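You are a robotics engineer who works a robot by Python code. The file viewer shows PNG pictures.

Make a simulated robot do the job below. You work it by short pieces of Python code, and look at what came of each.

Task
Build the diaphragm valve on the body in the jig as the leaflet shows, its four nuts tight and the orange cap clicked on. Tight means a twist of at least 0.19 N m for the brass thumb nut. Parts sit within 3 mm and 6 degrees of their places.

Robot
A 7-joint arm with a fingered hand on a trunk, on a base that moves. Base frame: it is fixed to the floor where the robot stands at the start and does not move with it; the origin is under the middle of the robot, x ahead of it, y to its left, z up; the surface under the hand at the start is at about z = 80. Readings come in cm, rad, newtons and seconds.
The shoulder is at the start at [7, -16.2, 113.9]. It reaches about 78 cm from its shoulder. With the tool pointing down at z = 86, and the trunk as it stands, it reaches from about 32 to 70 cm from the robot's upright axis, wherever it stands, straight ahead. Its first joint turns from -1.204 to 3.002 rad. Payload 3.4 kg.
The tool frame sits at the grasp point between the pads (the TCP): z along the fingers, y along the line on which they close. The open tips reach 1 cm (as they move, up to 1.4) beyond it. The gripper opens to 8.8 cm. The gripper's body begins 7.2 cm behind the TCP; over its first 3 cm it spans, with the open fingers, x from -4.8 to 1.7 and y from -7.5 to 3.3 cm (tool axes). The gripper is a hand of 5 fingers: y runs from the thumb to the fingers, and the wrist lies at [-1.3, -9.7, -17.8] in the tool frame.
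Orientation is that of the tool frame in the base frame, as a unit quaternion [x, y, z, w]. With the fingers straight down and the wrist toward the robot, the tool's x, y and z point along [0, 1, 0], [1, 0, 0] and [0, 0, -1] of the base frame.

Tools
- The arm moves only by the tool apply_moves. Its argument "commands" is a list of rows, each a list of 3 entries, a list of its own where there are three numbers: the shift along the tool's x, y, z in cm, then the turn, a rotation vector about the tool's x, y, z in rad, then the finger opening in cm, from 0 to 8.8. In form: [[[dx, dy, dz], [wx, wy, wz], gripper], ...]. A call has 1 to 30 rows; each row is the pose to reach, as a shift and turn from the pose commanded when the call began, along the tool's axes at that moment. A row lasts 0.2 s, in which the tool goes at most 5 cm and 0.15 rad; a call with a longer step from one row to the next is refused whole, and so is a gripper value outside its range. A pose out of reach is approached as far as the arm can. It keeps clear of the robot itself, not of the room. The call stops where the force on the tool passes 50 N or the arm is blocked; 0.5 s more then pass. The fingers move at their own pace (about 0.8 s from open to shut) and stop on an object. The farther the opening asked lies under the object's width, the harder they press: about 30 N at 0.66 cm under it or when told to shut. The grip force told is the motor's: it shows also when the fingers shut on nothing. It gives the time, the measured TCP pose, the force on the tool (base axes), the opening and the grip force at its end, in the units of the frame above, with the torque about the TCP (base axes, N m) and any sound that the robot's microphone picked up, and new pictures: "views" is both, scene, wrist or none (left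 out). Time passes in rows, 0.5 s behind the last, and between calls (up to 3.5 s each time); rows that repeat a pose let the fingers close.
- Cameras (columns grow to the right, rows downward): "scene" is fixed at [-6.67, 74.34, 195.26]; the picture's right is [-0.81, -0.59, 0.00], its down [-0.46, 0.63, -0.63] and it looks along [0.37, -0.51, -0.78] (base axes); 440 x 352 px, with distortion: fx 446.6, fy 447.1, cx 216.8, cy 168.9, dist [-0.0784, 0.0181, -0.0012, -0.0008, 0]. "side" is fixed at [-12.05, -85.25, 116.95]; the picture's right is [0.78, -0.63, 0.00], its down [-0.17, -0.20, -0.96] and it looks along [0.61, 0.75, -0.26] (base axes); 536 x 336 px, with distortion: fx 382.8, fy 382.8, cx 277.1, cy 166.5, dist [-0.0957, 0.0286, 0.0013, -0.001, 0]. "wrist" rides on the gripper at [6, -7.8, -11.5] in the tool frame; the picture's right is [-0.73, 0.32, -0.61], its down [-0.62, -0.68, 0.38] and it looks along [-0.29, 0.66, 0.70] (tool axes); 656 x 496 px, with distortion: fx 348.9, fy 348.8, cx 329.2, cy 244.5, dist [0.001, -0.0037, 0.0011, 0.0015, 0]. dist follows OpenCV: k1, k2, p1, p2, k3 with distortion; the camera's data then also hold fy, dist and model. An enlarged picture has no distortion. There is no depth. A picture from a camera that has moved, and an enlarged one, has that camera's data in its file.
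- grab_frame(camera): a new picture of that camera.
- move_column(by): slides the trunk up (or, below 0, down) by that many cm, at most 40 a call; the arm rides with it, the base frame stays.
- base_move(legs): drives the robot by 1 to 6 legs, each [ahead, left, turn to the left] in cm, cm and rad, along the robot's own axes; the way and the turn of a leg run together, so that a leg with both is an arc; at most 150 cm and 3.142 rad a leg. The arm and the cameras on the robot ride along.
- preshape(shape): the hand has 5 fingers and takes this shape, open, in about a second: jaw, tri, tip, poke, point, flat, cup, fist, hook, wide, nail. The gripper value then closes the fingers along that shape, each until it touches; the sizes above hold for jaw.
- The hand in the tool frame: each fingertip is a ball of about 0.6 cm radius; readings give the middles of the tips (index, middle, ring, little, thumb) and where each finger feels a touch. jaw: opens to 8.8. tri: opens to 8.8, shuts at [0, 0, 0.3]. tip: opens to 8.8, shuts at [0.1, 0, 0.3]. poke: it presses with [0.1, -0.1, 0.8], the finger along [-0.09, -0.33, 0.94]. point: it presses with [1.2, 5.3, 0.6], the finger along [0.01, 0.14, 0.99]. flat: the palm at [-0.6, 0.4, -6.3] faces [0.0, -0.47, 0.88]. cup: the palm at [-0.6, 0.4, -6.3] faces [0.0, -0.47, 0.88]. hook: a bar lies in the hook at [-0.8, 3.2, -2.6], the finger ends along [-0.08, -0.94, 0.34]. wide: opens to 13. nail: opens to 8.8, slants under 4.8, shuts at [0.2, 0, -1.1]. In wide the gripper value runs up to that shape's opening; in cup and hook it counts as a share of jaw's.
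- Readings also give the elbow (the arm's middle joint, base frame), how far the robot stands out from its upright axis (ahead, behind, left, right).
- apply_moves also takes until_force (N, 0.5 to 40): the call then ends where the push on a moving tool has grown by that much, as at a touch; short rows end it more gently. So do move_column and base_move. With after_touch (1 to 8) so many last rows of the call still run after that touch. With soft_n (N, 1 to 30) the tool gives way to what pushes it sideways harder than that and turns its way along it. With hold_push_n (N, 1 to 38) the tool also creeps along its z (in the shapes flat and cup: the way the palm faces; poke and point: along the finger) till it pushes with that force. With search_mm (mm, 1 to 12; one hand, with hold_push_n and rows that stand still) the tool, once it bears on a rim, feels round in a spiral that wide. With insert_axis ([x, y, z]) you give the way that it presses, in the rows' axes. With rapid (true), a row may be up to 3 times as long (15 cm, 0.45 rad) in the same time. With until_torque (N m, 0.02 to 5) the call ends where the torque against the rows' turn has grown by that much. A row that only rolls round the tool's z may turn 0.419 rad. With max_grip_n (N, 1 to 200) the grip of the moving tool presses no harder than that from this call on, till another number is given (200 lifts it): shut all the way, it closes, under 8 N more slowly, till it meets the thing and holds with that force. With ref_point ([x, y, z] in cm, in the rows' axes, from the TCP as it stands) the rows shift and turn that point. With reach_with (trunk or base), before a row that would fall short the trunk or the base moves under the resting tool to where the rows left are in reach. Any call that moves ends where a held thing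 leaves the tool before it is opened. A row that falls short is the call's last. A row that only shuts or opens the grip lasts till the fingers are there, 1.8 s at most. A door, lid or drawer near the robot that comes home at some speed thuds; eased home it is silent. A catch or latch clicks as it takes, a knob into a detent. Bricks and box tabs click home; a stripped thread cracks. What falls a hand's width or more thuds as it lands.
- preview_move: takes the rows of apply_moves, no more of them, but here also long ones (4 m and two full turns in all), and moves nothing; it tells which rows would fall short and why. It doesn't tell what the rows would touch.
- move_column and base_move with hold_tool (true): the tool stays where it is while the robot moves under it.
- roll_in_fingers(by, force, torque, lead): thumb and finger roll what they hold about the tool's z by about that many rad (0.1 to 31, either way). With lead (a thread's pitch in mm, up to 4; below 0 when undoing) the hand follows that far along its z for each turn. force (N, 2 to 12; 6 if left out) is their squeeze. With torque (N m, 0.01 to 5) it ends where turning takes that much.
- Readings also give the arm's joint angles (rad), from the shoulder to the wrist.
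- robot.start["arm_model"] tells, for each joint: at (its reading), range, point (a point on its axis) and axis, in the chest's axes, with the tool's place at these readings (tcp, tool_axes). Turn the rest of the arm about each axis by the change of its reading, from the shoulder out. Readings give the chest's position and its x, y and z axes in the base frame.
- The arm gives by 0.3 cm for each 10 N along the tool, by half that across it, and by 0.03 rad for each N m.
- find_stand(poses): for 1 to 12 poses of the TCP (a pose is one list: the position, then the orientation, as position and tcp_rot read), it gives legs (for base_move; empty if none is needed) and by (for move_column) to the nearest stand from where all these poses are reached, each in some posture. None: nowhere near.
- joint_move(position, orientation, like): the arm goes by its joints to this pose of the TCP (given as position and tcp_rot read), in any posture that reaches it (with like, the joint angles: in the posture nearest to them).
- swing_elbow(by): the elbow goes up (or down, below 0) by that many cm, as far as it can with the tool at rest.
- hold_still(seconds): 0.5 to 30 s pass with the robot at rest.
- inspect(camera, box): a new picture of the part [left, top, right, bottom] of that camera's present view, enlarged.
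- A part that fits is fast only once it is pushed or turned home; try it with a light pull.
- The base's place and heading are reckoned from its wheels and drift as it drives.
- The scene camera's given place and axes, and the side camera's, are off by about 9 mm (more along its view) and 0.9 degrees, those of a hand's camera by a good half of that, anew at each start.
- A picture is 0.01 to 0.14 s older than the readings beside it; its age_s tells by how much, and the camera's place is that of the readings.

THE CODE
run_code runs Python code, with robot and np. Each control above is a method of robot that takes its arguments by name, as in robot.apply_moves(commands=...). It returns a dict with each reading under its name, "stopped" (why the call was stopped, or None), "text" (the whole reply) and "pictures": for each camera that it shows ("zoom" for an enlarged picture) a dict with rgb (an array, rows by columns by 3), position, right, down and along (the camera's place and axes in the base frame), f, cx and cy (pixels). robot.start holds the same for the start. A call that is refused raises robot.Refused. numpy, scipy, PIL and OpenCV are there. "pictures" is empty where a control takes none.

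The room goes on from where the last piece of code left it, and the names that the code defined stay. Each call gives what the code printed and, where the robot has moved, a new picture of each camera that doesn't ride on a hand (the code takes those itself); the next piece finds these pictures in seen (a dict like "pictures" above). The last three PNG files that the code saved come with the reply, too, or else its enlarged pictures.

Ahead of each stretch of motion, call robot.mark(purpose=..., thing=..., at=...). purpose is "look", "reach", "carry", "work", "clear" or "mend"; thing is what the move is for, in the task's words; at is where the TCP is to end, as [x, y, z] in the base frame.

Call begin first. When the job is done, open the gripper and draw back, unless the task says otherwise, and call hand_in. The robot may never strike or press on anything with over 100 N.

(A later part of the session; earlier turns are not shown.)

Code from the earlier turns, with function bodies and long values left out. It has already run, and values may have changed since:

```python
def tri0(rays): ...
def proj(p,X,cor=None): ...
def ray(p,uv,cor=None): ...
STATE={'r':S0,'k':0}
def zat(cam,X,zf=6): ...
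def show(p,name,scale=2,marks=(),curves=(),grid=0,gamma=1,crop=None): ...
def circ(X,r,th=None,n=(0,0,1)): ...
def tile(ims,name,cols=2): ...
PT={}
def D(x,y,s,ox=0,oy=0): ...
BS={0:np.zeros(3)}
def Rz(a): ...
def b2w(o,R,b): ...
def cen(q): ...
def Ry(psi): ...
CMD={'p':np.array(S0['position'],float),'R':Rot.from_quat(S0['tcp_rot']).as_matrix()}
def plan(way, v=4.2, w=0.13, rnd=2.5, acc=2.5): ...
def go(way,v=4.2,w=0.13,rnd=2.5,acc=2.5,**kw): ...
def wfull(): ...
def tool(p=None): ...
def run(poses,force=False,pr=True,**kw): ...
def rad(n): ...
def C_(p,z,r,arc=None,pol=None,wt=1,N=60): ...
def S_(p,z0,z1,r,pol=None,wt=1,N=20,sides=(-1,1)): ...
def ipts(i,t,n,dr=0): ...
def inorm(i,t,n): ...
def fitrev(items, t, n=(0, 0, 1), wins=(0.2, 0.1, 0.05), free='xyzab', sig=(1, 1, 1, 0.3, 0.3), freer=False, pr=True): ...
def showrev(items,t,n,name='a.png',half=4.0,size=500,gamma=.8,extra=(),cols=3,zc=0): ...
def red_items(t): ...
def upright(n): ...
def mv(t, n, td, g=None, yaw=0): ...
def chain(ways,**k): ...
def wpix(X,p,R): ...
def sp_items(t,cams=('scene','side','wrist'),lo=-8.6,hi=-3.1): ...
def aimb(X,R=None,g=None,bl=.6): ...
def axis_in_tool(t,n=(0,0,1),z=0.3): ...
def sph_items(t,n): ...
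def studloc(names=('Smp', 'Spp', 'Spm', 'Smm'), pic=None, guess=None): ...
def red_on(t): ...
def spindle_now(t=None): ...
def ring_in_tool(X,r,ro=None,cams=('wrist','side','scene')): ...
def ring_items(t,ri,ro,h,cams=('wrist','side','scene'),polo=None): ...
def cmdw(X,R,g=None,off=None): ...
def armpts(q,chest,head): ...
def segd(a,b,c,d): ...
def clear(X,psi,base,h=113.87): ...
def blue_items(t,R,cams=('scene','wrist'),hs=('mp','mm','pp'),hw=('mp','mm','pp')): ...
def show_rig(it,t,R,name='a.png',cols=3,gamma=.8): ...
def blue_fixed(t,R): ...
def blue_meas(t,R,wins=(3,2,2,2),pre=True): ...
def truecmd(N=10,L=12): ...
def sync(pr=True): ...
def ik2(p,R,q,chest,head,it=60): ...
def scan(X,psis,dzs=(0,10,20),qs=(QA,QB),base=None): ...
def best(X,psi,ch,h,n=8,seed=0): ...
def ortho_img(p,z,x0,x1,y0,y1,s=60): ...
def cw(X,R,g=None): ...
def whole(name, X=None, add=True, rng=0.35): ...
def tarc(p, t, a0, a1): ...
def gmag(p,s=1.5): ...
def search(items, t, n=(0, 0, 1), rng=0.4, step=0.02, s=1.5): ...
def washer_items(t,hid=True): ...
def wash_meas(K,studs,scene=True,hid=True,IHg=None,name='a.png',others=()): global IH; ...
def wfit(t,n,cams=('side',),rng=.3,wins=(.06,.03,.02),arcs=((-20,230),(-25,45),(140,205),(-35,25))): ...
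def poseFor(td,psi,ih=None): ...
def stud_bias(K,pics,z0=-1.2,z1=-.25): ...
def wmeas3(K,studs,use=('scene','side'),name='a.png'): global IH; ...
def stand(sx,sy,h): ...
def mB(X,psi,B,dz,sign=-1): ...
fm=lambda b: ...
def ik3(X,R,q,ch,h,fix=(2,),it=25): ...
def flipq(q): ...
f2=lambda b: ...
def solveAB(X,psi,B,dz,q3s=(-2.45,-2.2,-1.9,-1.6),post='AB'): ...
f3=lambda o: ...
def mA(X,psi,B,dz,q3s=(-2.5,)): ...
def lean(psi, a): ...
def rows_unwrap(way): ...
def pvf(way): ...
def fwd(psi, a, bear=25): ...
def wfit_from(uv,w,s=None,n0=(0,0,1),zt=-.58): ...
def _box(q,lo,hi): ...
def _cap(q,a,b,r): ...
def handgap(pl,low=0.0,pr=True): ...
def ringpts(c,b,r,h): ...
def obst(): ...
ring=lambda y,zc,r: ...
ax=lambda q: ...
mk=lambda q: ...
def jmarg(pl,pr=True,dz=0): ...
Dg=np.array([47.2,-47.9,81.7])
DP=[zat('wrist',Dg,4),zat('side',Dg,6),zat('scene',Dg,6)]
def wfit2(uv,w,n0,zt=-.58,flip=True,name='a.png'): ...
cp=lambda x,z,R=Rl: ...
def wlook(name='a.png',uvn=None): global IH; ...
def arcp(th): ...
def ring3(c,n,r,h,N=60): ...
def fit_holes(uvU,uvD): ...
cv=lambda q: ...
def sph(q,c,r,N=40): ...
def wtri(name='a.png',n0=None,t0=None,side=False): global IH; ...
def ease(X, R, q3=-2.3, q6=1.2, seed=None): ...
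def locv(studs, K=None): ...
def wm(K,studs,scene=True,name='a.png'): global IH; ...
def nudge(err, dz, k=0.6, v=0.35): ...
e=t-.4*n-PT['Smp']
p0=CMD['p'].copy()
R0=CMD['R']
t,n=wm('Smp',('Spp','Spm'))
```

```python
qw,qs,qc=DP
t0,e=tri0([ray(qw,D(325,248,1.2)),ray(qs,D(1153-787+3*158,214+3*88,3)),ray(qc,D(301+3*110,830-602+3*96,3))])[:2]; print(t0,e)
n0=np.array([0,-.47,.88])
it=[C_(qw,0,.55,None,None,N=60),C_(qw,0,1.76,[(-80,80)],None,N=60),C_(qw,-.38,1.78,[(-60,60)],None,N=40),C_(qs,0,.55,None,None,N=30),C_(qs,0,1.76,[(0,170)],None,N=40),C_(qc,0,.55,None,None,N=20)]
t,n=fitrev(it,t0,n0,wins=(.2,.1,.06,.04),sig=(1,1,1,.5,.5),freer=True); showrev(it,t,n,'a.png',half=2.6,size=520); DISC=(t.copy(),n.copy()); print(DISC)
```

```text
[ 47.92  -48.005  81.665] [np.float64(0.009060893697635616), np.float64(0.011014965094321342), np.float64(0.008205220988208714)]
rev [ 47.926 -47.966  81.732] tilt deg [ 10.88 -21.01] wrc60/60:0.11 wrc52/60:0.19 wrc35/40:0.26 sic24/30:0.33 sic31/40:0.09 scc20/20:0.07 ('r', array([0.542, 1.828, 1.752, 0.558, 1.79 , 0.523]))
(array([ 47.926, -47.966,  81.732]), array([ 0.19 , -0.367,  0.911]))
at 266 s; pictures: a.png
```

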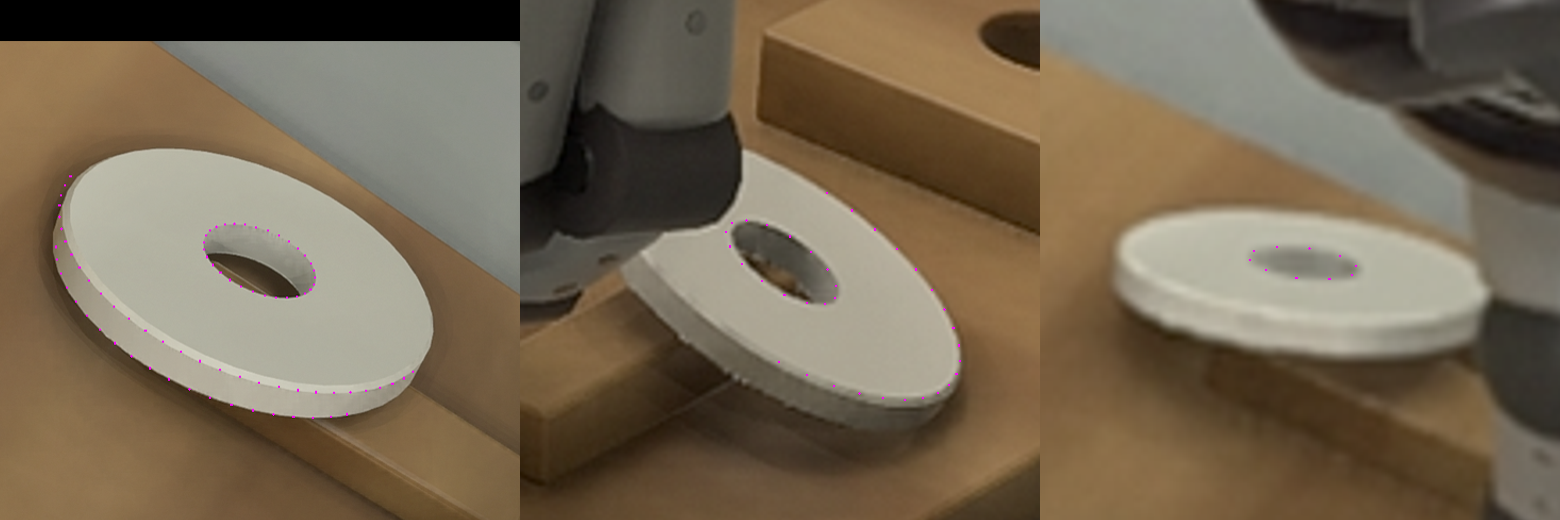

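```python
robot.mark(purpose='clear',thing='third washer on its stud',at=[34.9,-2.0,99])
p0=CMD['p'].copy(); run([(p0,CMD['R'],3.0)])
W=PT['w4'].copy(); Rp=Ry(-86); G=W-Rp@np.array([.02,-.02,0]); G[2]=83.3
robot.mark(purpose='reach',thing='fourth steel washer',at=np.round([G[0],G[1],82.1],1).tolist())
wp=[([34.9,-1.9,99],-127),([34.8,-2.4,106.5],-122),([38.5,-10,108.3],-100),([43,-24,103],-82),([44.8,-40,89],-85)]
way=[cw(x,ease(np.array(x,float),Ry(y),*( (-2.42,1.32) if i==0 else (-2.36,1.24))),3.0) for i,(x,y) in enumerate(wp)]+[cw(G,Rp,3.0)]
pl=plan(way,v=3.8,w=.12,rnd=3); print(len(pl)); jmarg(pl); assert handgap(pl,low=1.2)>.5
run(pl)
IH=(np.array([0,0,1.5]),np.array([0,0,-1.])); whole('w4'); p,Rt,w,s,a=wlook(); print('in tool',Rt.T@(PT['w4']-p))
tile([show(w,None,1.1,marks=[proj(w,PT['w4'])]),show(s,None,1.4),show(zat('side',cen('S')-[0,0,1],6),None,1.4),show(zat('scene',cen('S'),6),None,1.5)],'a.png',2)
```

```text
t 267.3 stop None pos [35.07, -2.54, 94.12] dcmd [-0.037  0.205 -0.008] drot(mrad) [-0.3  0.9 -2.9] F [-0.8, 0.2, -0.4] M [0.0, -0.02, -0.03] g 3.06 0.2
  q [1.677, 0.051, -2.412, 1.494, -1.051, 1.349, 0.342] tips [[0.69, 2.08, 0.29], [-0.87, 2.07, 0.34], [-2.08, -0.73, -4.81], [-3.07, -0.67, -5.31], [0.01, -2.21, 0.17]] {'mean force': [-0.24, 0.14, -0.02], "joints allow a turn about the tool's z of": [2.443, -2.443]}
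ease [34.9 -1.9 99. ] tilt 2.1 q [ 1.84  0.07 -2.42  1.62 -0.95  1.32  0.33] 0.0
ease [ 34.8  -2.4 106.5] tilt 12.7 q [ 2.07  0.24 -2.36  1.87 -0.95  1.24  0.29] 0.0
ease [ 38.5 -10.  108.3] tilt 22.8 q [ 2.14  0.61 -2.36  2.05 -1.36  1.25 -0.09] 0.0
ease [ 43. -24. 103.] tilt 20.2 q [ 1.98  1.06 -2.36  2.01 -1.94  1.24 -0.64] 0.0
ease [ 44.8 -40.   89. ] tilt 0.0 q [ 1.5   0.94 -2.36  1.37 -2.07  1.12 -0.75] 0.0
21
jm 0.10/6 0.12/6 0.18/6 0.17/6 0.18/6 0.18/6 0.18/6 0.18/6 0.15/6 0.19/6 0.18/6 0.15/6 0.17/6 0.18/6 0.19/6 0.21/6 0.24/6 0.24/6 0.32/6 0.37/6 0.41/6 q [ 1.24  0.87 -2.21  1.09 -2.07  1.   -0.83]
1.1ti 2.2ti 3.6ti 4.3fi 3.3ti 2.3ti 2.4ti 3.4ti 3.7ti 4.9ti 7.8ti 10.8ti 11.9ti 12.2ti 12.8ti 13.9ti 15.8ti 17.4bo 17.3wr 16.6wr 16.2wr | min (np.float64(0.6700600796425075), 'fing', array([35.3, -2.3, 94.8]))
t 271.9 stop None pos [44.09, -42.85, 83.25] dcmd [-0.177  0.173 -0.05 ] drot(mrad) [2.  0.1 2.5] F [0.4, -0.5, 0.3] M [0.02, 0.01, 0.02] g 3.06 0.1
  q [1.223, 0.883, -2.164, 1.11, -2.11, 1.025, -0.824] tips [[0.69, 2.08, 0.29], [-0.87, 2.07, 0.34], [-2.13, -0.61, -4.68], [-3.02, -0.69, -5.21], [0.01, -2.21, 0.17]] {"joints allow a turn about the tool's z of": [0.698, -2.269]}
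w4 X=[ 44.905 -42.547  81.847] r=0.356 rms=0.57 n=72 d [-0.013 -0.068  0.   ]
yellow X=[ 53.802 -39.979  82.991] r=0.769 rms=0.23 n=80 d [ 0.076 -0.042  0.   ]
true [ 44.697 -42.284  83.237] true-cmd [-0.2    0.217 -0.063] rot [ 4.8 -2.3  1.6] true-read [-0.021  0.046 -0.013]
in tool [0.199 0.215 1.385]
at 272 s; pictures: scene, side, a.png
```

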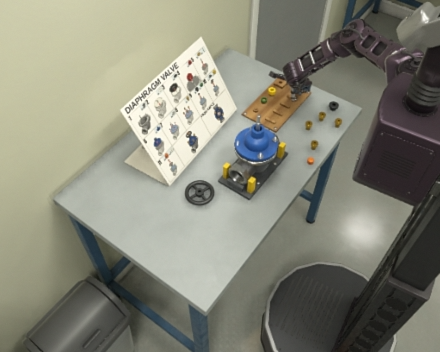

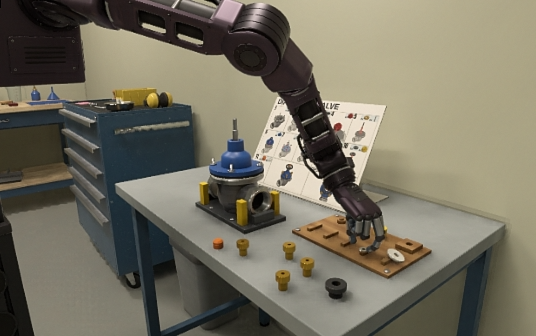

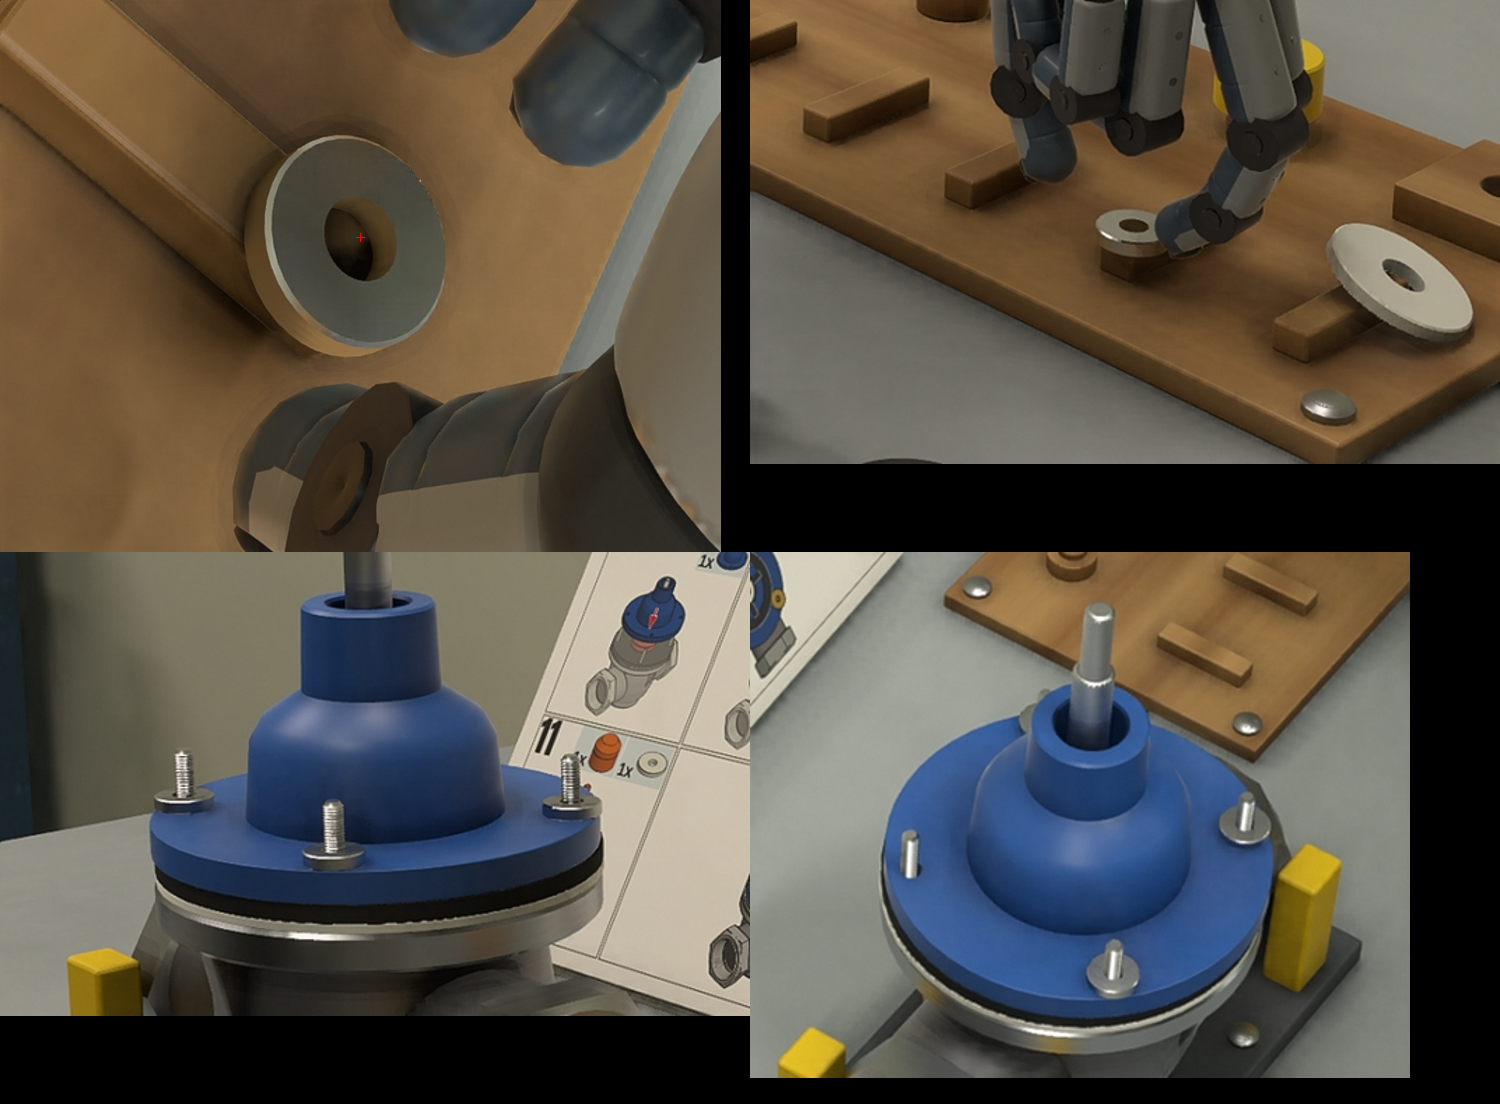

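```python
e=-(Rt@(Rt.T@(PT['w4']-p)-np.array([.06,.02,0]))); c=nudge(e,-1.08); r=run(plan([c],v=.45,acc=1.3),until_force=3)
IH=(np.array([0,0,.24]),np.array([0,0,-1.])); whole('w4'); p,Rt,w,s,a=wlook(); print('in tool',Rt.T@(PT['w4']-p))
tp=np.array(STATE['r']['fingertips']); tp[[0,1,4],2]=.28; T=[p+Rt@(tp[i]+[0,0,.15]) for i in (0,1,4)]
tile([show(s,None,5,crop=(190,100,350,230),gamma=.7,curves=[sph(s,c,.6) for c in T]+[proj(s,circ(PT['w4'],.86,np.linspace(0,6.28,50)))]),show(w,None,1.1)],'a.png',2)
```

```text
t 272.9 stop None pos [44.16, -43.12, 82.07] dcmd [-0.181 -0.005 -0.125] drot(mrad) [ 2.1 -1.9  0.5] F [-0.8, -0.7, -0.2] M [0.02, -0.02, 0.04] g 3.06 0.0
  q [1.183, 0.853, -2.157, 1.042, -2.094, 0.991, -0.838] tips [[0.69, 2.08, 0.29], [-0.87, 2.07, 0.34], [-2.13, -0.61, -4.68], [-3.02, -0.69, -5.21], [0.01, -2.21, 0.17]] {"joints allow a turn about the tool's z of": [0.524, -2.094]}
w4 X=[ 44.949 -42.375  81.852] r=0.356 rms=0.11 n=80 d [0.035 0.102 0.   ]
yellow X=[ 53.722 -39.851  82.994] r=0.756 rms=0.22 n=80 d [-0.004  0.08   0.   ]
true [ 44.817 -42.478  82.008] true-cmd [-0.157  0.117 -0.187] rot [ 2.8 -1.5 -1.6] true-read [ 0.024  0.123 -0.062]
in tool [0.099 0.004 0.159]
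at 273 s; pictures: scene, side, a.png
```

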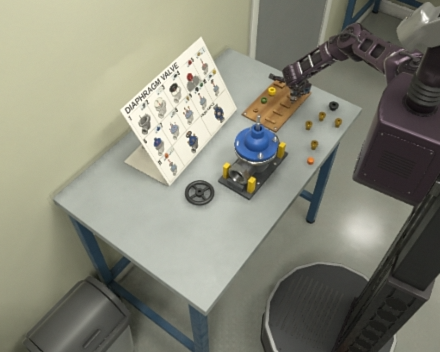

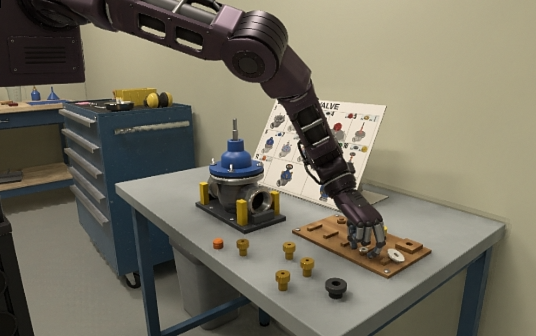

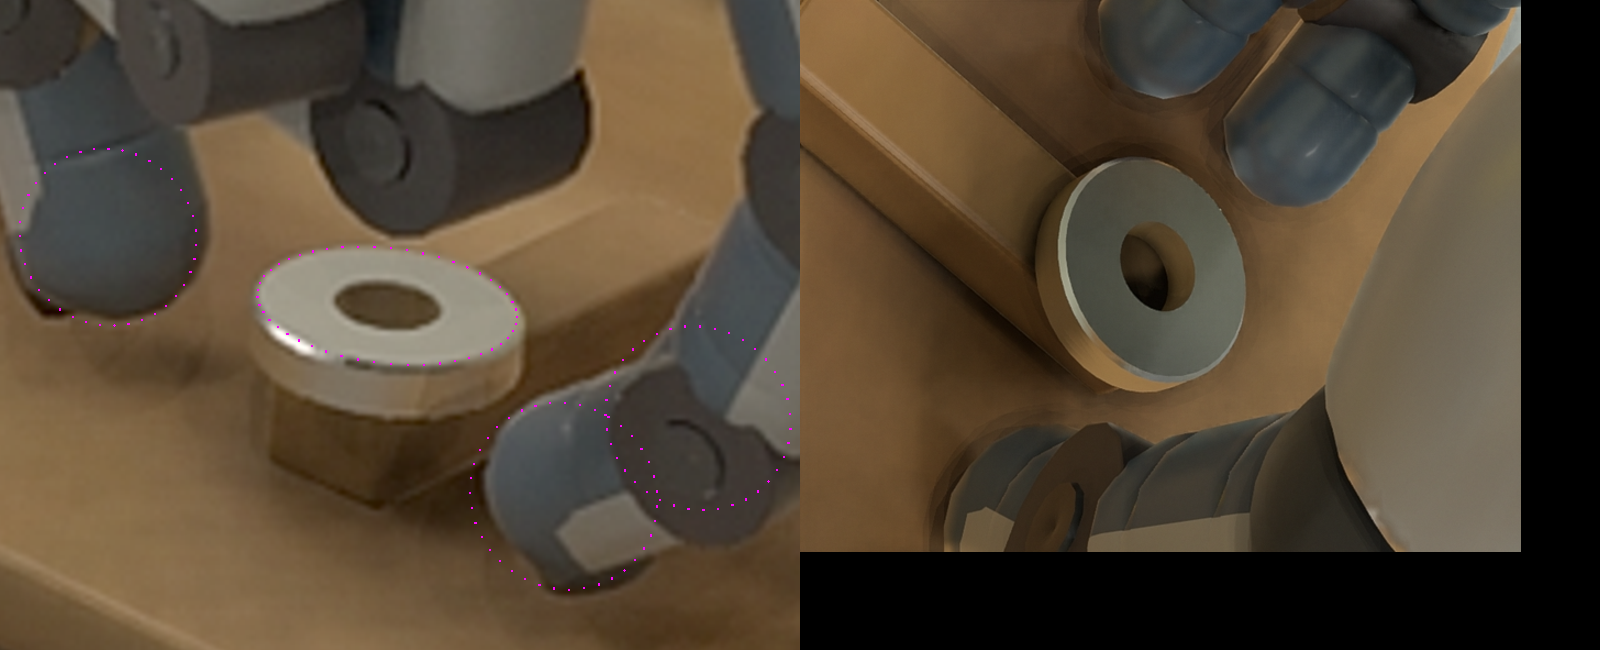

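```python
p0=CMD['p'].copy()
r=run([(p0,CMD['R'],0.),(p0,CMD['R'],0.),(p0,CMD['R'],0.)],max_grip_n=5)
assert r['grasp_force']>4 and r['grip_width']>1.0
robot.mark(purpose='carry',thing='fourth steel washer',at=[43.7,-2.2,96.1])
r=run([(p0+[0,0,z],CMD['R'],0.) for z in (.3,.8,1.5)]); IH=(np.array([.12,.08,.2]),np.array([0,0,-1.])); wlook(); wtri('a.png')
X,R=poseFor(PT['Spp']+[0,0,1.5],-228); print(X)
wp=[([45,-41,88],-90),([46.5,-30,96],-125),([49,-19,100],-165),([50.5,-8,100.5],-205),([46.5,-1.5,100],-226)]
way=[cw(x,ease(np.array(x,float),Ry(y),-2.36,1.24)) for x,y in wp]+[cw(X+[.3,.3,2.5],R),cw(X,R)]
pl=plan(way,v=3.0,w=.11,rnd=3); print(len(pl),pvf(pl)); jmarg(pl); handgap(pl,low=1.2)
```

```text
t 274.7 stop None pos [44.18, -43.1, 82.09] dcmd [-0.161  0.015 -0.105] drot(mrad) [ 2.1 -1.9  2.5] F [-0.1, -0.5, -0.4] M [0.0, 0.0, 0.01] g 1.14 4.1
  q [1.185, 0.853, -2.157, 1.044, -2.096, 0.991, -0.838] tips [[0.77, 1.0, 0.36], [-0.82, 1.02, 0.34], [-2.14, -0.58, -5.1], [-2.92, -0.62, -5.67], [-0.05, -1.37, 0.18]] {'mean force': [-0.02, -0.14, 0.29], 'touch': [[0.72, 0.56, 0.29], [-0.44, 0.53, 0.27], None, None, [0.09, -0.98, 0.22]], "joints allow a turn about the tool's z of": [0.524, -2.094]}
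t 275.8 stop None pos [44.21, -43.1, 83.58] dcmd [-0.131  0.015 -0.115] drot(mrad) [ 2.1 -1.9  2.5] F [0.2, 0.1, 0.0] M [0.03, 0.01, -0.03] g 1.14 4.7
  q [1.23, 0.89, -2.159, 1.112, -2.11, 1.028, -0.833] tips [[0.84, 1.09, 0.39], [-0.82, 1.02, 0.34], [-2.13, -0.49, -5.35], [-3.06, -0.61, -5.67], [0.09, -1.37, 0.19]] {'touch': [[0.66, 0.72, 0.39], [-0.47, 0.63, 0.28], None, None, [0.31, -0.9, 0.13]], "joints allow a turn about the tool's z of": [0.698, -2.269]}
yellow X=[ 53.707 -39.869  82.993] r=0.755 rms=0.20 n=80 d [-0.02   0.062  0.   ]
true [ 44.899 -42.449  83.538] true-cmd [-0.075  0.147 -0.157] rot [ 4.2 -3.3  0.8] true-read [ 0.056  0.133 -0.042]
true [ 44.899 -42.449  83.538] true-cmd [-0.075  0.147 -0.157] rot [ 4.2 -3.3  0.8] true-read [ 0.056  0.133 -0.042]
rev [ 45.047 -42.442  83.368] tilt deg [2.8  0.15] wrc59/60:0.07 wrc46/59:0.08 wrc20/25:0.38 
IH (array([0.148, 0.003, 0.171]), array([ 0.053, -0.003, -0.999]))
[43.782 -2.116 96.096]
ease [ 45. -41.  88.] tilt 0.0 q [ 1.45  0.89 -2.36  1.25 -1.99  1.1  -0.75] 0.0
ease [ 46.5 -30.   96. ] tilt 16.5 q [ 1.72  0.86 -2.36  1.47 -1.58  1.24 -0.27] 0.0
ease [ 49. -19. 100.] tilt 22.0 q [ 1.79  0.62 -2.36  1.32 -1.06  1.24  0.31] 0.0
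ease [ 50.5  -8.  100.5] tilt 64.2 q [ 0.77 -0.63 -2.36 -1.49 -0.6   1.24  0.15] 0.0
ease [ 46.5  -1.5 100. ] tilt 0.0 q [ 1.67  0.3  -2.36  1.01 -0.33  1.21  1.11] 0.0
Traceback (most recent call last):
  File "code194", line 9, in <module>
    pl=plan(way,v=3.0,w=.11,rnd=3); print(len(pl),pvf(pl)); jmarg(pl); handgap(pl,low=1.2)
                                                  ~~~^^^^
  File "code141", line 10, in pvf
    t=robot.preview_move(commands=rows_unwrap(way))['text'].split('fingertips')[0].strip(); return 'ok' if 'every row' in t else t[:150]
      ~~~~~~~~~~~~~~~~~~^^^^^^^^^^^^^^^^^^^^^^^^^^^
Refused: the rows must be a list of 1 to 30 entries
at 276 s; pictures: scene, side, a.png
```

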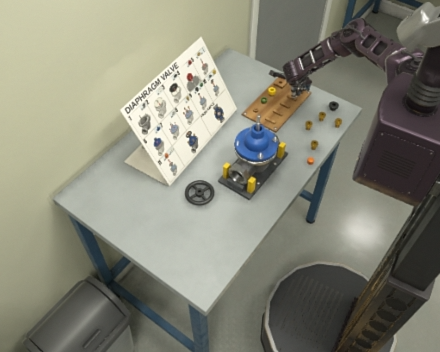

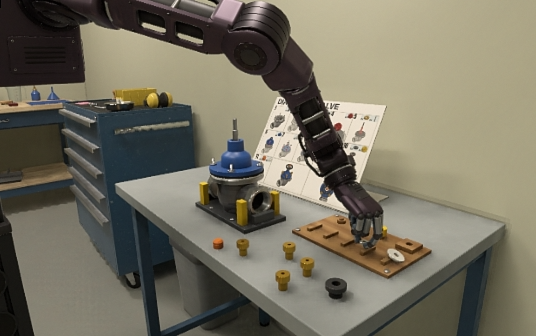

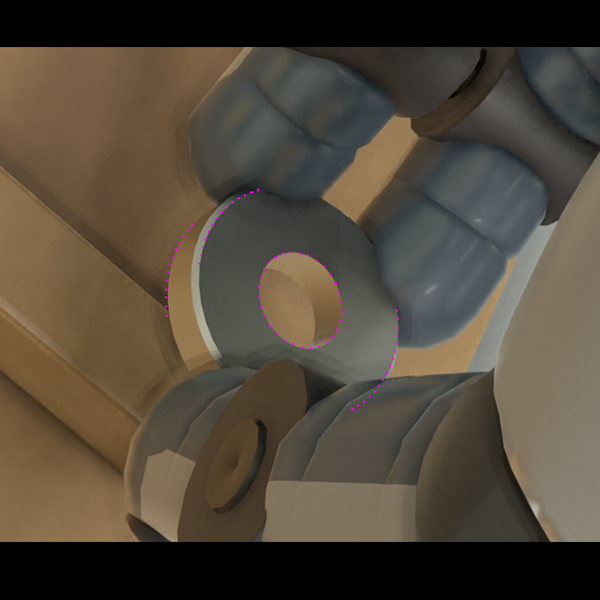

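```python
sd=[1.75,.5,-2.36,1.2,-.8,1.2,.6]
wp=[([45,-41,88],-90),([46,-30,96],-125),([47.5,-19,100.5],-165),([48.3,-9,101.5],-205),([46,-1.8,100.5],-226)]
way=[cw(x,ease(np.array(x,float),Ry(y),-2.36,1.24,seed=sd if y<-150 else None)) for x,y in wp]+[cw(X+[.3,.3,2.5],R),cw(X,R)]
pl=plan(way,v=3.0,w=.115,rnd=3); print(len(pl),pvf(pl[-30:])); jmarg(pl); handgap(pl,low=1.2)
```

```text
ease [ 45. -41.  88.] tilt 0.0 q [ 1.45  0.89 -2.36  1.25 -1.99  1.1  -0.75] 0.0
ease [ 46. -30.  96.] tilt 16.7 q [ 1.73  0.87 -2.36  1.49 -1.59  1.24 -0.26] 0.0
ease [ 47.5 -19.  100.5] tilt 21.3 q [ 1.82  0.67 -2.36  1.39 -1.05  1.24  0.33] 0.0
ease [ 48.3  -9.  101.5] tilt 11.4 q [ 1.75  0.46 -2.36  1.14 -0.55  1.22  0.83] 0.0
ease [ 46.   -1.8 100.5] tilt 0.0 q [ 1.69  0.33 -2.36  1.07 -0.34  1.19  1.12] 0.0
27 ok
jm 0.35/6 0.30/6 0.27/6 0.23/6 0.19/6 0.21/6 0.20/6 0.19/6 0.18/6 0.17/6 0.16/6 0.16/6 0.17/6 0.18/6 0.18/6 0.17/6 0.17/6 0.16/6 0.17/6 0.18/6 0.20/6 0.18/6 0.19/6 0.20/6 0.25/6 0.27/6 0.28/6 q [ 1.56  0.37 -2.24  1.11 -0.51  1.14  1.24]
16.9wr 17.6wr 17.2bo 16.2bo 15.8bo 15.0ti 13.8fi 12.8fi 12.1fi 11.0fi 10.3fi 9.5fi 8.5fi 8.0fi 6.9fi 5.5fi 4.5fi 4.1fi 4.2fi 4.3fi 3.9fi 2.9fi 3.2fi 4.2ti 3.4ti 1.7ti 1.2ti | min (np.float64(1.1504964582707333), 'tips', array([43.8, -2.1, 96.1]))
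at 276 s; pictures: scene, side
```

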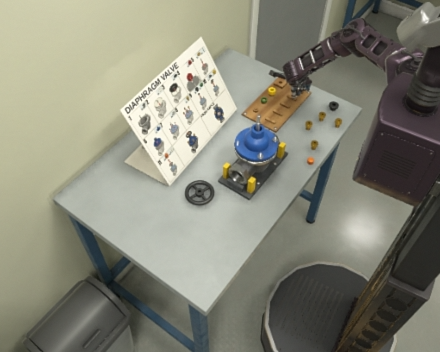

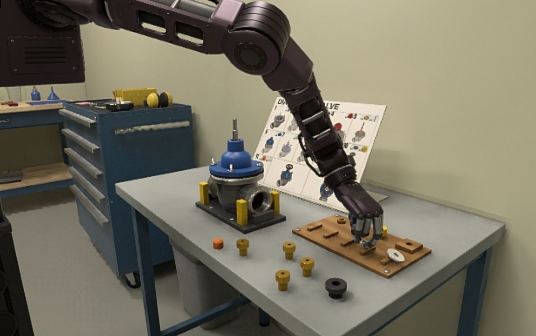

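```python
run(pl)
w=wfull(); t=PT['Spp']+[0,0,1.4]; tile([show(w,None,1.1,marks=[proj(w,PT[n]) for n in ['Smm','Smp','Spm','Spp','neck']]),show(zat('side',t,6),None,1.4),show(zat('scene',t,6),None,1.5)],'b.png',2)
t,n=wm('Spp',('Smp','Spm','Smm'))
```

```text
t 281.6 stop None pos [43.58, -2.71, 96.12] dcmd [ 0.012 -0.086  0.024] drot(mrad) [1.4 0.5 1.2] F [0.2, 0.4, -0.9] M [-0.01, -0.01, -0.02] g 1.07 5.6
  q [1.515, 0.41, -2.105, 1.126, -0.653, 1.171, 1.312] tips [[0.73, 0.97, 0.41], [-0.82, 1.02, 0.34], [-2.08, -0.42, -5.34], [-3.12, -0.46, -5.83], [0.05, -1.37, 0.2]] {'touch': [[0.61, 0.69, 0.44], [-0.43, 0.56, 0.34], None, None, [0.23, -0.98, 0.26]], "joints allow a turn about the tool's z of": [1.047, -0.349]}
shift -0.125 -0.125 18.7
Smp X=[35.182 -2.339 94.432] r=0.200 rms=0.53 n=7 [-0.127 -0.116  0.   ] rejected
Spm X=[ 43.568 -10.698  94.433] r=0.200 rms=0.28 n=80 [-0.101 -0.125  0.   ] 
Smm X=[ 35.184 -10.696  94.432] r=0.200 rms=0.23 n=80 [-0.129 -0.118  0.   ] 
station [ 0.    -0.     0.001  0.063  0.084 -0.039]
neck X=[39.424 -6.438 99.044] r=1.318 rms=0.38 n=78 [-0.014 -0.012  0.   ]
station [-0.     0.     0.     0.067  0.09  -0.045]
true [43.835 -2.123 96.128] true-cmd [ 0.012 -0.013  0.033] rot [ 1.4 -1.2 -1.1] true-read [-0.001  0.073  0.008]
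rev [43.725 -2.235 95.939] tilt deg [-0.86  1.65] wrc58/60:0.07 wrc51/60:0.15 wrc19/25:0.33 
rev [43.726 -2.239 95.944] tilt deg [-0.83  1.69] wrc58/60:0.08 wrc51/60:0.14 wrc23/25:0.46 scc6/20:0.69 scc5/14:0.92 
IH (array([ 0.149, -0.012,  0.192]), array([ 0.042,  0.029, -0.999])) ERR [ 0.048 -0.021  1.111]
at 282 s; pictures: scene, side, b.png, a.png
```

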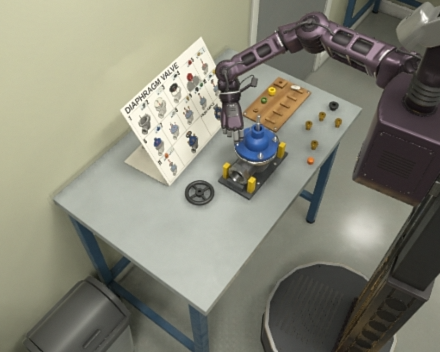

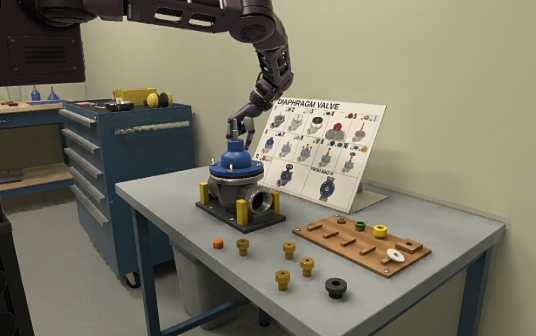

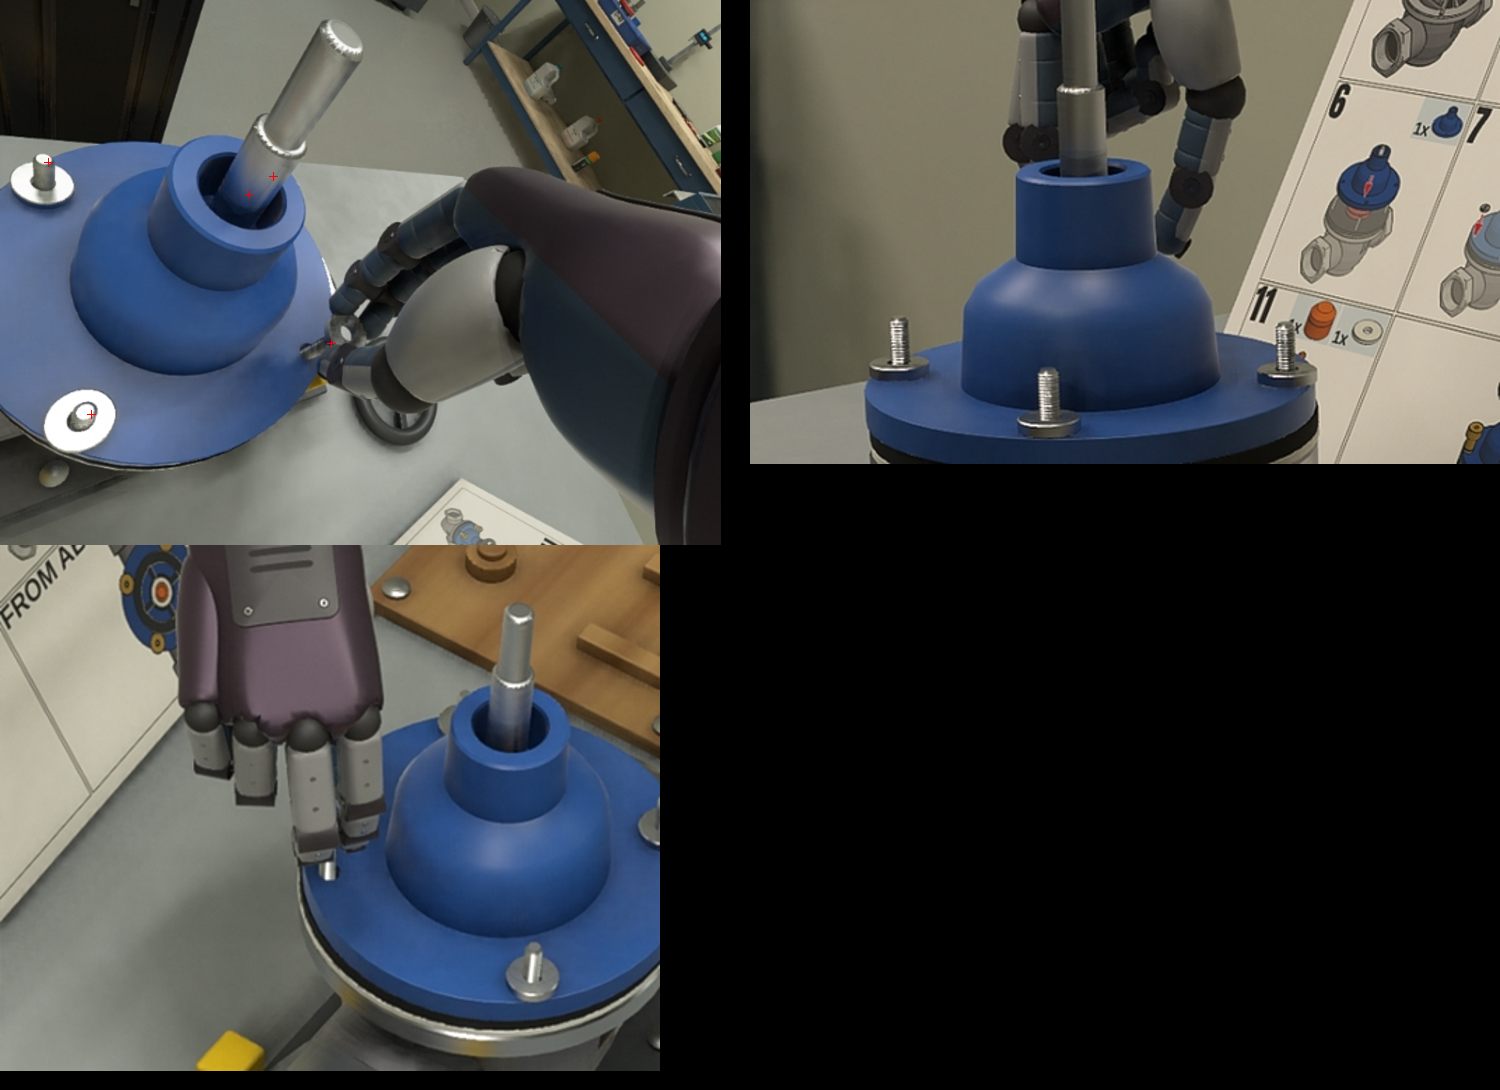

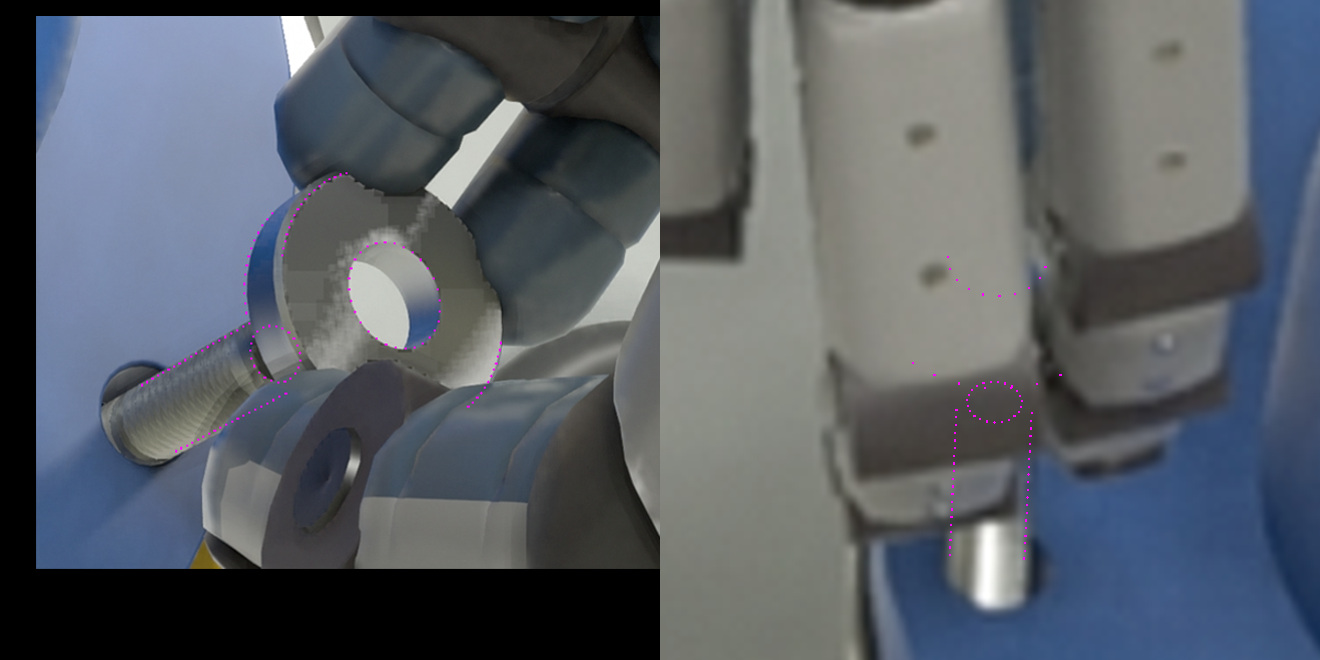

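```python
e=t-.4*n-PT['Spp']; go([nudge(e,.3-e[2])],v=.35,acc=1.5)
t,n=wm('Spp',('Spm','Smm'),scene=False); e=t-.4*n-PT['Spp']
if np.hypot(e[0],e[1])<.2 and e[2]>.05:
    p0=CMD['p']-Rz(-BS[STATE['b']][2])@np.r_[e[:2]*.8,0]; R0=CMD['R']; tot=e[2]+1.05
    r=run([(p0-[0,0,z*tot],R0,0.) for z in (.04,.15,.28,.42,.58,.74,.9,1.)],until_force=2.5)
    t,n=wm('Spp',('Spm','Smm'),scene=False,name='b.png')
```

```text
t 282.5 stop None pos [43.6, -2.59, 95.25] dcmd [ 0.075  0.018 -0.048] drot(mrad) [1.4 0.5 1.2] F [0.7, -0.4, 0.2] M [-0.02, 0.0, 0.03] g 0.92 4.6
  q [1.494, 0.398, -2.105, 1.103, -0.656, 1.166, 1.302] tips [[0.73, 0.97, 0.41], [-0.82, 1.02, 0.34], [-2.08, -0.42, -5.34], [-3.12, -0.46, -5.83], [-0.07, -1.42, 0.26]] {'touch': [[0.55, 0.59, 0.34], [-0.52, 0.63, 0.26], None, None, [0.06, -0.92, 0.27]], "joints allow a turn about the tool's z of": [1.047, -0.349]}
shift 0.025 -0.05 22.0
Spm X=[ 43.721 -10.625  94.434] r=0.200 rms=0.44 n=80 [ 0.034 -0.041  0.   ] 
Smm X=[ 35.372 -10.628  94.433] r=0.200 rms=0.39 n=80 [ 0.039 -0.041  0.   ] 
station [ 0.     0.    -0.    -0.024  0.03   0.007]
neck X=[39.434 -6.435 99.041] r=1.318 rms=0.28 n=72 [-0.    -0.003  0.   ]
station [ 0.     0.    -0.    -0.024  0.031  0.008]
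true [43.787 -1.932 95.25 ] true-cmd [ 0.007  0.153 -0.047] rot [ 1.1 -1.3 -1. ] true-read [-0.067  0.134  0.   ]
rev [43.723 -2.033 95.035] tilt deg [0.72 0.14] wrc55/60:0.07 wrc40/60:0.23 wrc23/25:0.32 
IH (array([ 0.105, -0.032,  0.221]), array([ 0.04 , -0.01 , -0.999])) ERR [0.031 0.191 0.201]
t 284.5 stop None pos [43.6, -2.67, 94.03] dcmd [ 0.101  0.09  -0.016] drot(mrad) [1.4 0.5 1.2] F [-1.8, 0.0, 0.2] M [-0.02, 0.02, -0.03] g 0.93 5.4
  q [1.459, 0.386, -2.101, 1.061, -0.658, 1.168, 1.274] tips [[0.73, 0.97, 0.41], [-0.82, 1.02, 0.34], [-2.08, -0.42, -5.34], [-3.12, -0.46, -5.83], [0.05, -1.35, 0.27]] {'touch': [[0.55, 0.69, 0.36], [-0.46, 0.56, 0.31], None, None, [0.04, -0.86, 0.35]], "joints allow a turn about the tool's z of": [1.047, -0.349]}
shift -0.025 0.025 10.3
Spm X=[ 43.667 -10.572  94.434] r=0.200 rms=0.39 n=13 [-0.024  0.007  0.   ] rejected
Smm X=[ 35.309 -10.547  94.433] r=0.200 rms=0.45 n=79 [-0.027  0.036  0.   ] 
station [-0.    -0.     0.     0.011 -0.027 -0.012]
neck X=[39.42 -6.46 99.04] r=1.318 rms=0.45 n=46 [-0.011 -0.025  0.   ]
station [-0.    -0.     0.     0.011 -0.027 -0.012]
true [43.797 -2.143 93.77 ] true-cmd [ 0.044  0.1   -0.276] rot [-1.7 -3.  -0.2] true-read [-0.056  0.008 -0.26 ]
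rev [43.705 -2.262 93.606] tilt deg [ 0.82 -0.07] wrc44/60:0.17 wrc45/60:0.14 wrc24/25:0.28 
IH (array([ 0.139, -0.026,  0.171]), array([ 0.042, -0.017, -0.999])) ERR [ 0.015 -0.035 -1.227]
at 285 s; pictures: scene, side, a.png, b.png
```

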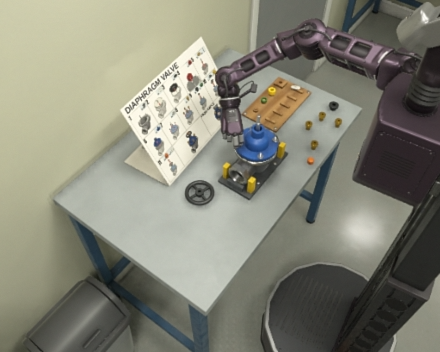

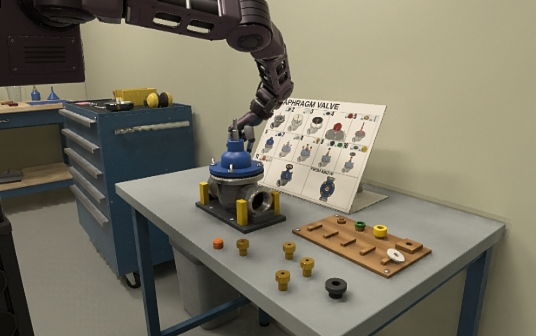

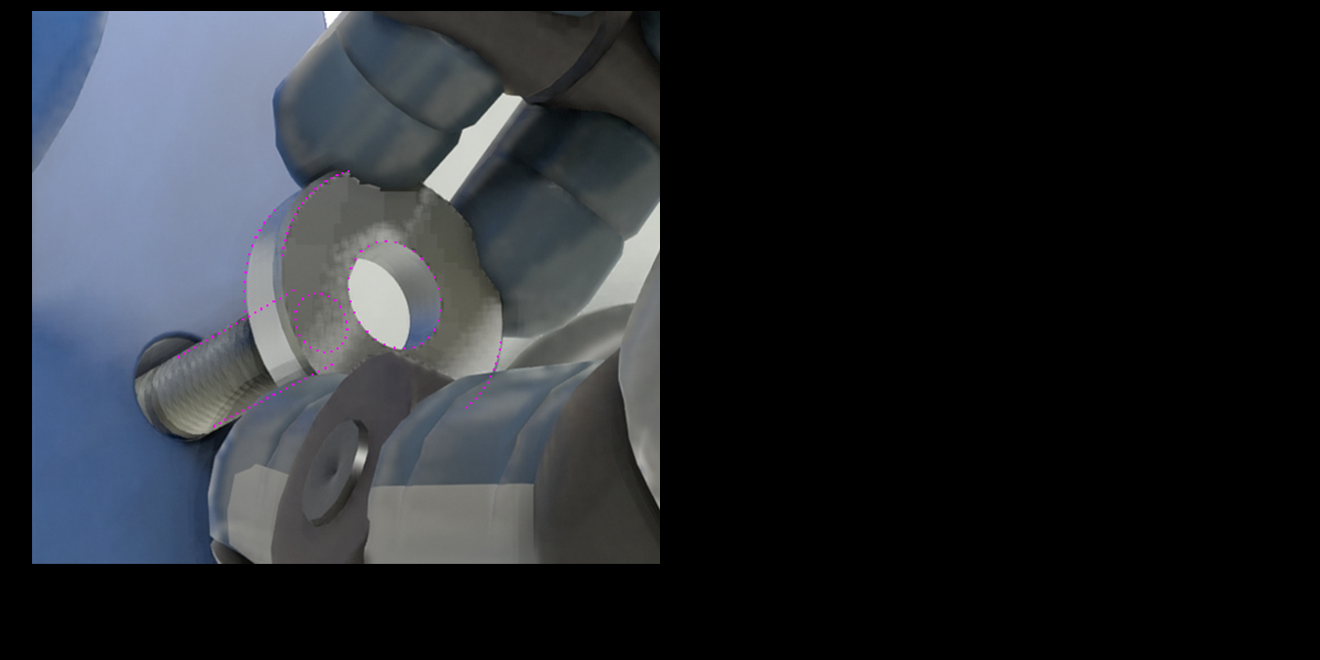

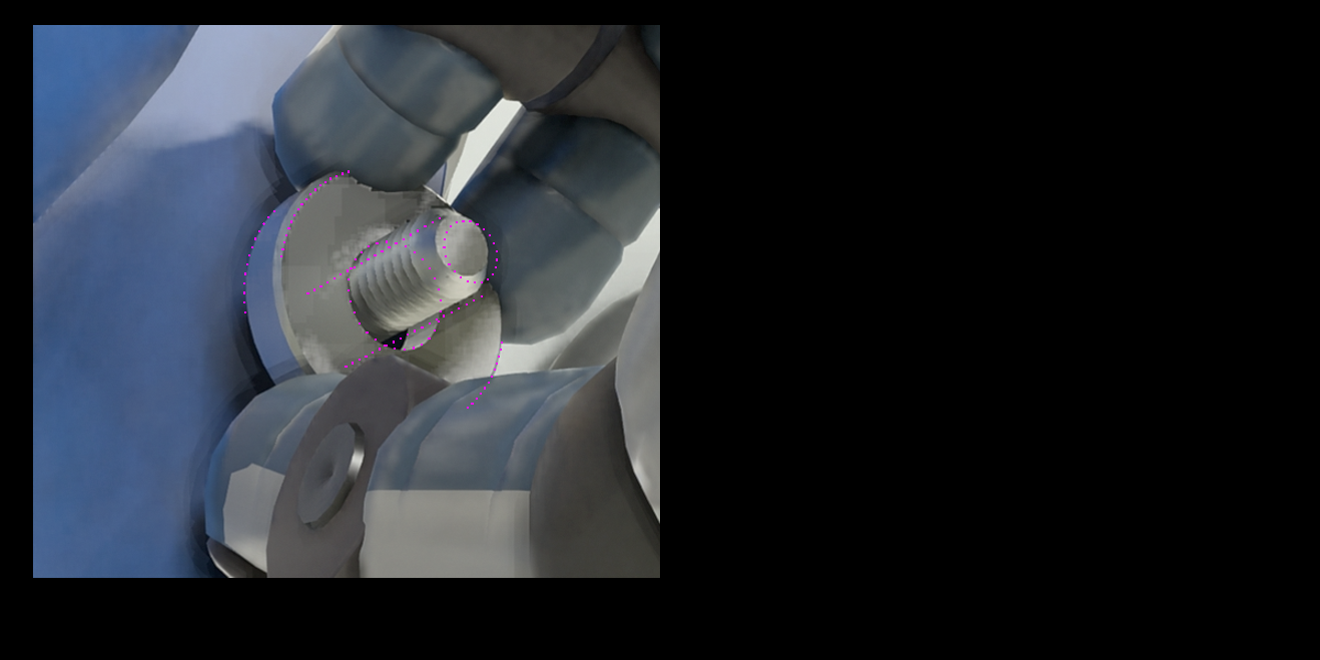

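```python
print({k:np.round(PT[k],2).tolist() for k in ['nutA','nutB','nutC','nutD','gland']})
def qat(X,psi,q3s=(-2.4,-2.2,-2.,-1.8,-1.6),dz=0):
    r=STATE['r']; B=np.array([r['chest position'][0],r['chest position'][1],r['robot x, y, heading'][2]]); o=solveAB(cw(X,Ry(0))[0],psi,B,r['chest position'][2]-114+dz,q3s,'A')['A']; return None if o is None else (round(o[0],2),o[3],np.round(o[1],2).tolist())
for nm,ys in (('nutA',(0,-20,-45)),('nutB',(0,-20,-45,-70)),('nutC',(-45,-70,-90)),('nutD',(-20,-45,-70,-90))):
    for y in ys: print(nm,y,qat(PT[nm]-[0,0,.1],y))
for y in (55,45,30,15): print('pm',y,qat(PT['Spm']+[0,0,2],y))
for dz in (0,-6,-12,-18): print('mm',dz,[qat(PT['Smm']+[0,0,2],y,(-2.48,-2.3,-2.),dz)[:2] for y in (-20,-35,-50,-70)])
```

```text
{'nutA': [27.72, -25.92, 82.86], 'nutB': [33.86, -32.98, 82.86], 'nutC': [32.17, -39.88, 82.86], 'nutD': [25.95, -40.52, 82.86], 'gland': [31.36, -47.65, 82.16]}
nutA 0 (np.float64(0.11), 5, [1.11, 1.22, -2.4, 2.05, 2.75, 0.91, -0.95])
nutA -20 (np.float64(-0.11), 5, [0.95, 1.18, -2.2, 2.09, 2.97, 1.17, -0.85])
nutA -45 (np.float64(-0.12), 5, [1.14, 0.98, -2.4, 2.09, -2.98, 1.41, -0.43])
nutB 0 (np.float64(0.1), 5, [1.24, 1.28, -2.4, 1.78, 2.76, 0.55, -0.93])
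nutB -20 (np.float64(-0.17), 5, [1.24, 1.22, -2.4, 1.85, 3.03, 0.82, -0.84])
nutB -45 (np.float64(-0.06), 5, [1.26, 1.1, -2.4, 1.87, -2.93, 1.08, -0.61])
nutB -70 (np.float64(0.17), 3, [1.3, 0.99, -2.4, 1.81, -2.56, 1.22, -0.37])
nutC -45 (np.float64(-0.14), 5, [0.59, 1.35, -1.6, 1.78, -3.0, 0.92, -0.93])
nutC -70 (np.float64(0.18), 5, [1.14, 1.21, -2.2, 1.75, -2.68, 1.11, -0.56])
nutC -90 (np.float64(0.21), 6, [1.18, 1.13, -2.2, 1.67, -2.39, 1.21, -0.4])
nutD -20 (np.float64(0.17), 5, [0.92, 1.48, -2.2, 1.83, 2.69, 0.68, -0.7])
nutD -45 (np.float64(-0.21), 5, [1.13, 1.38, -2.4, 1.9, 3.08, 0.96, -0.57])
nutD -70 (np.float64(0.03), 5, [1.19, 1.29, -2.4, 1.9, -2.83, 1.14, -0.38])
nutD -90 (np.float64(0.17), 6, [1.09, 1.25, -2.2, 1.84, -2.55, 1.24, -0.29])
pm 55 (np.float64(0.15), 7, [1.75, 0.88, -2.4, 1.85, -1.88, 0.24, -2.85])
pm 45 (np.float64(0.41), 7, [1.47, 1.01, -2.0, 1.91, -2.18, 0.51, -2.59])
pm 30 (np.float64(0.44), 5, [1.15, 1.03, -1.6, 1.99, -2.42, 0.81, -2.3])
pm 15 (np.float64(0.28), 5, [1.14, 0.99, -1.6, 2.05, -2.58, 1.02, -1.95])
mm 0 [(np.float64(0.0), 6), (np.float64(-0.04), 6), (np.float64(-0.02), 6), (np.float64(0.03), 6)]
mm -6 [(np.float64(0.03), 6), (np.float64(0.01), 6), (np.float64(0.02), 6), (np.float64(0.06), 6)]
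mm -12 [(np.float64(-0.0), 4), (np.float64(0.06), 4), (np.float64(0.09), 3), (np.float64(0.09), 3)]
mm -18 [(np.float64(-0.0), 4), (np.float64(0.06), 4), (np.float64(0.09), 3), (np.float64(0.09), 3)]
at 285 s; pictures: none, as the robot has not moved
```

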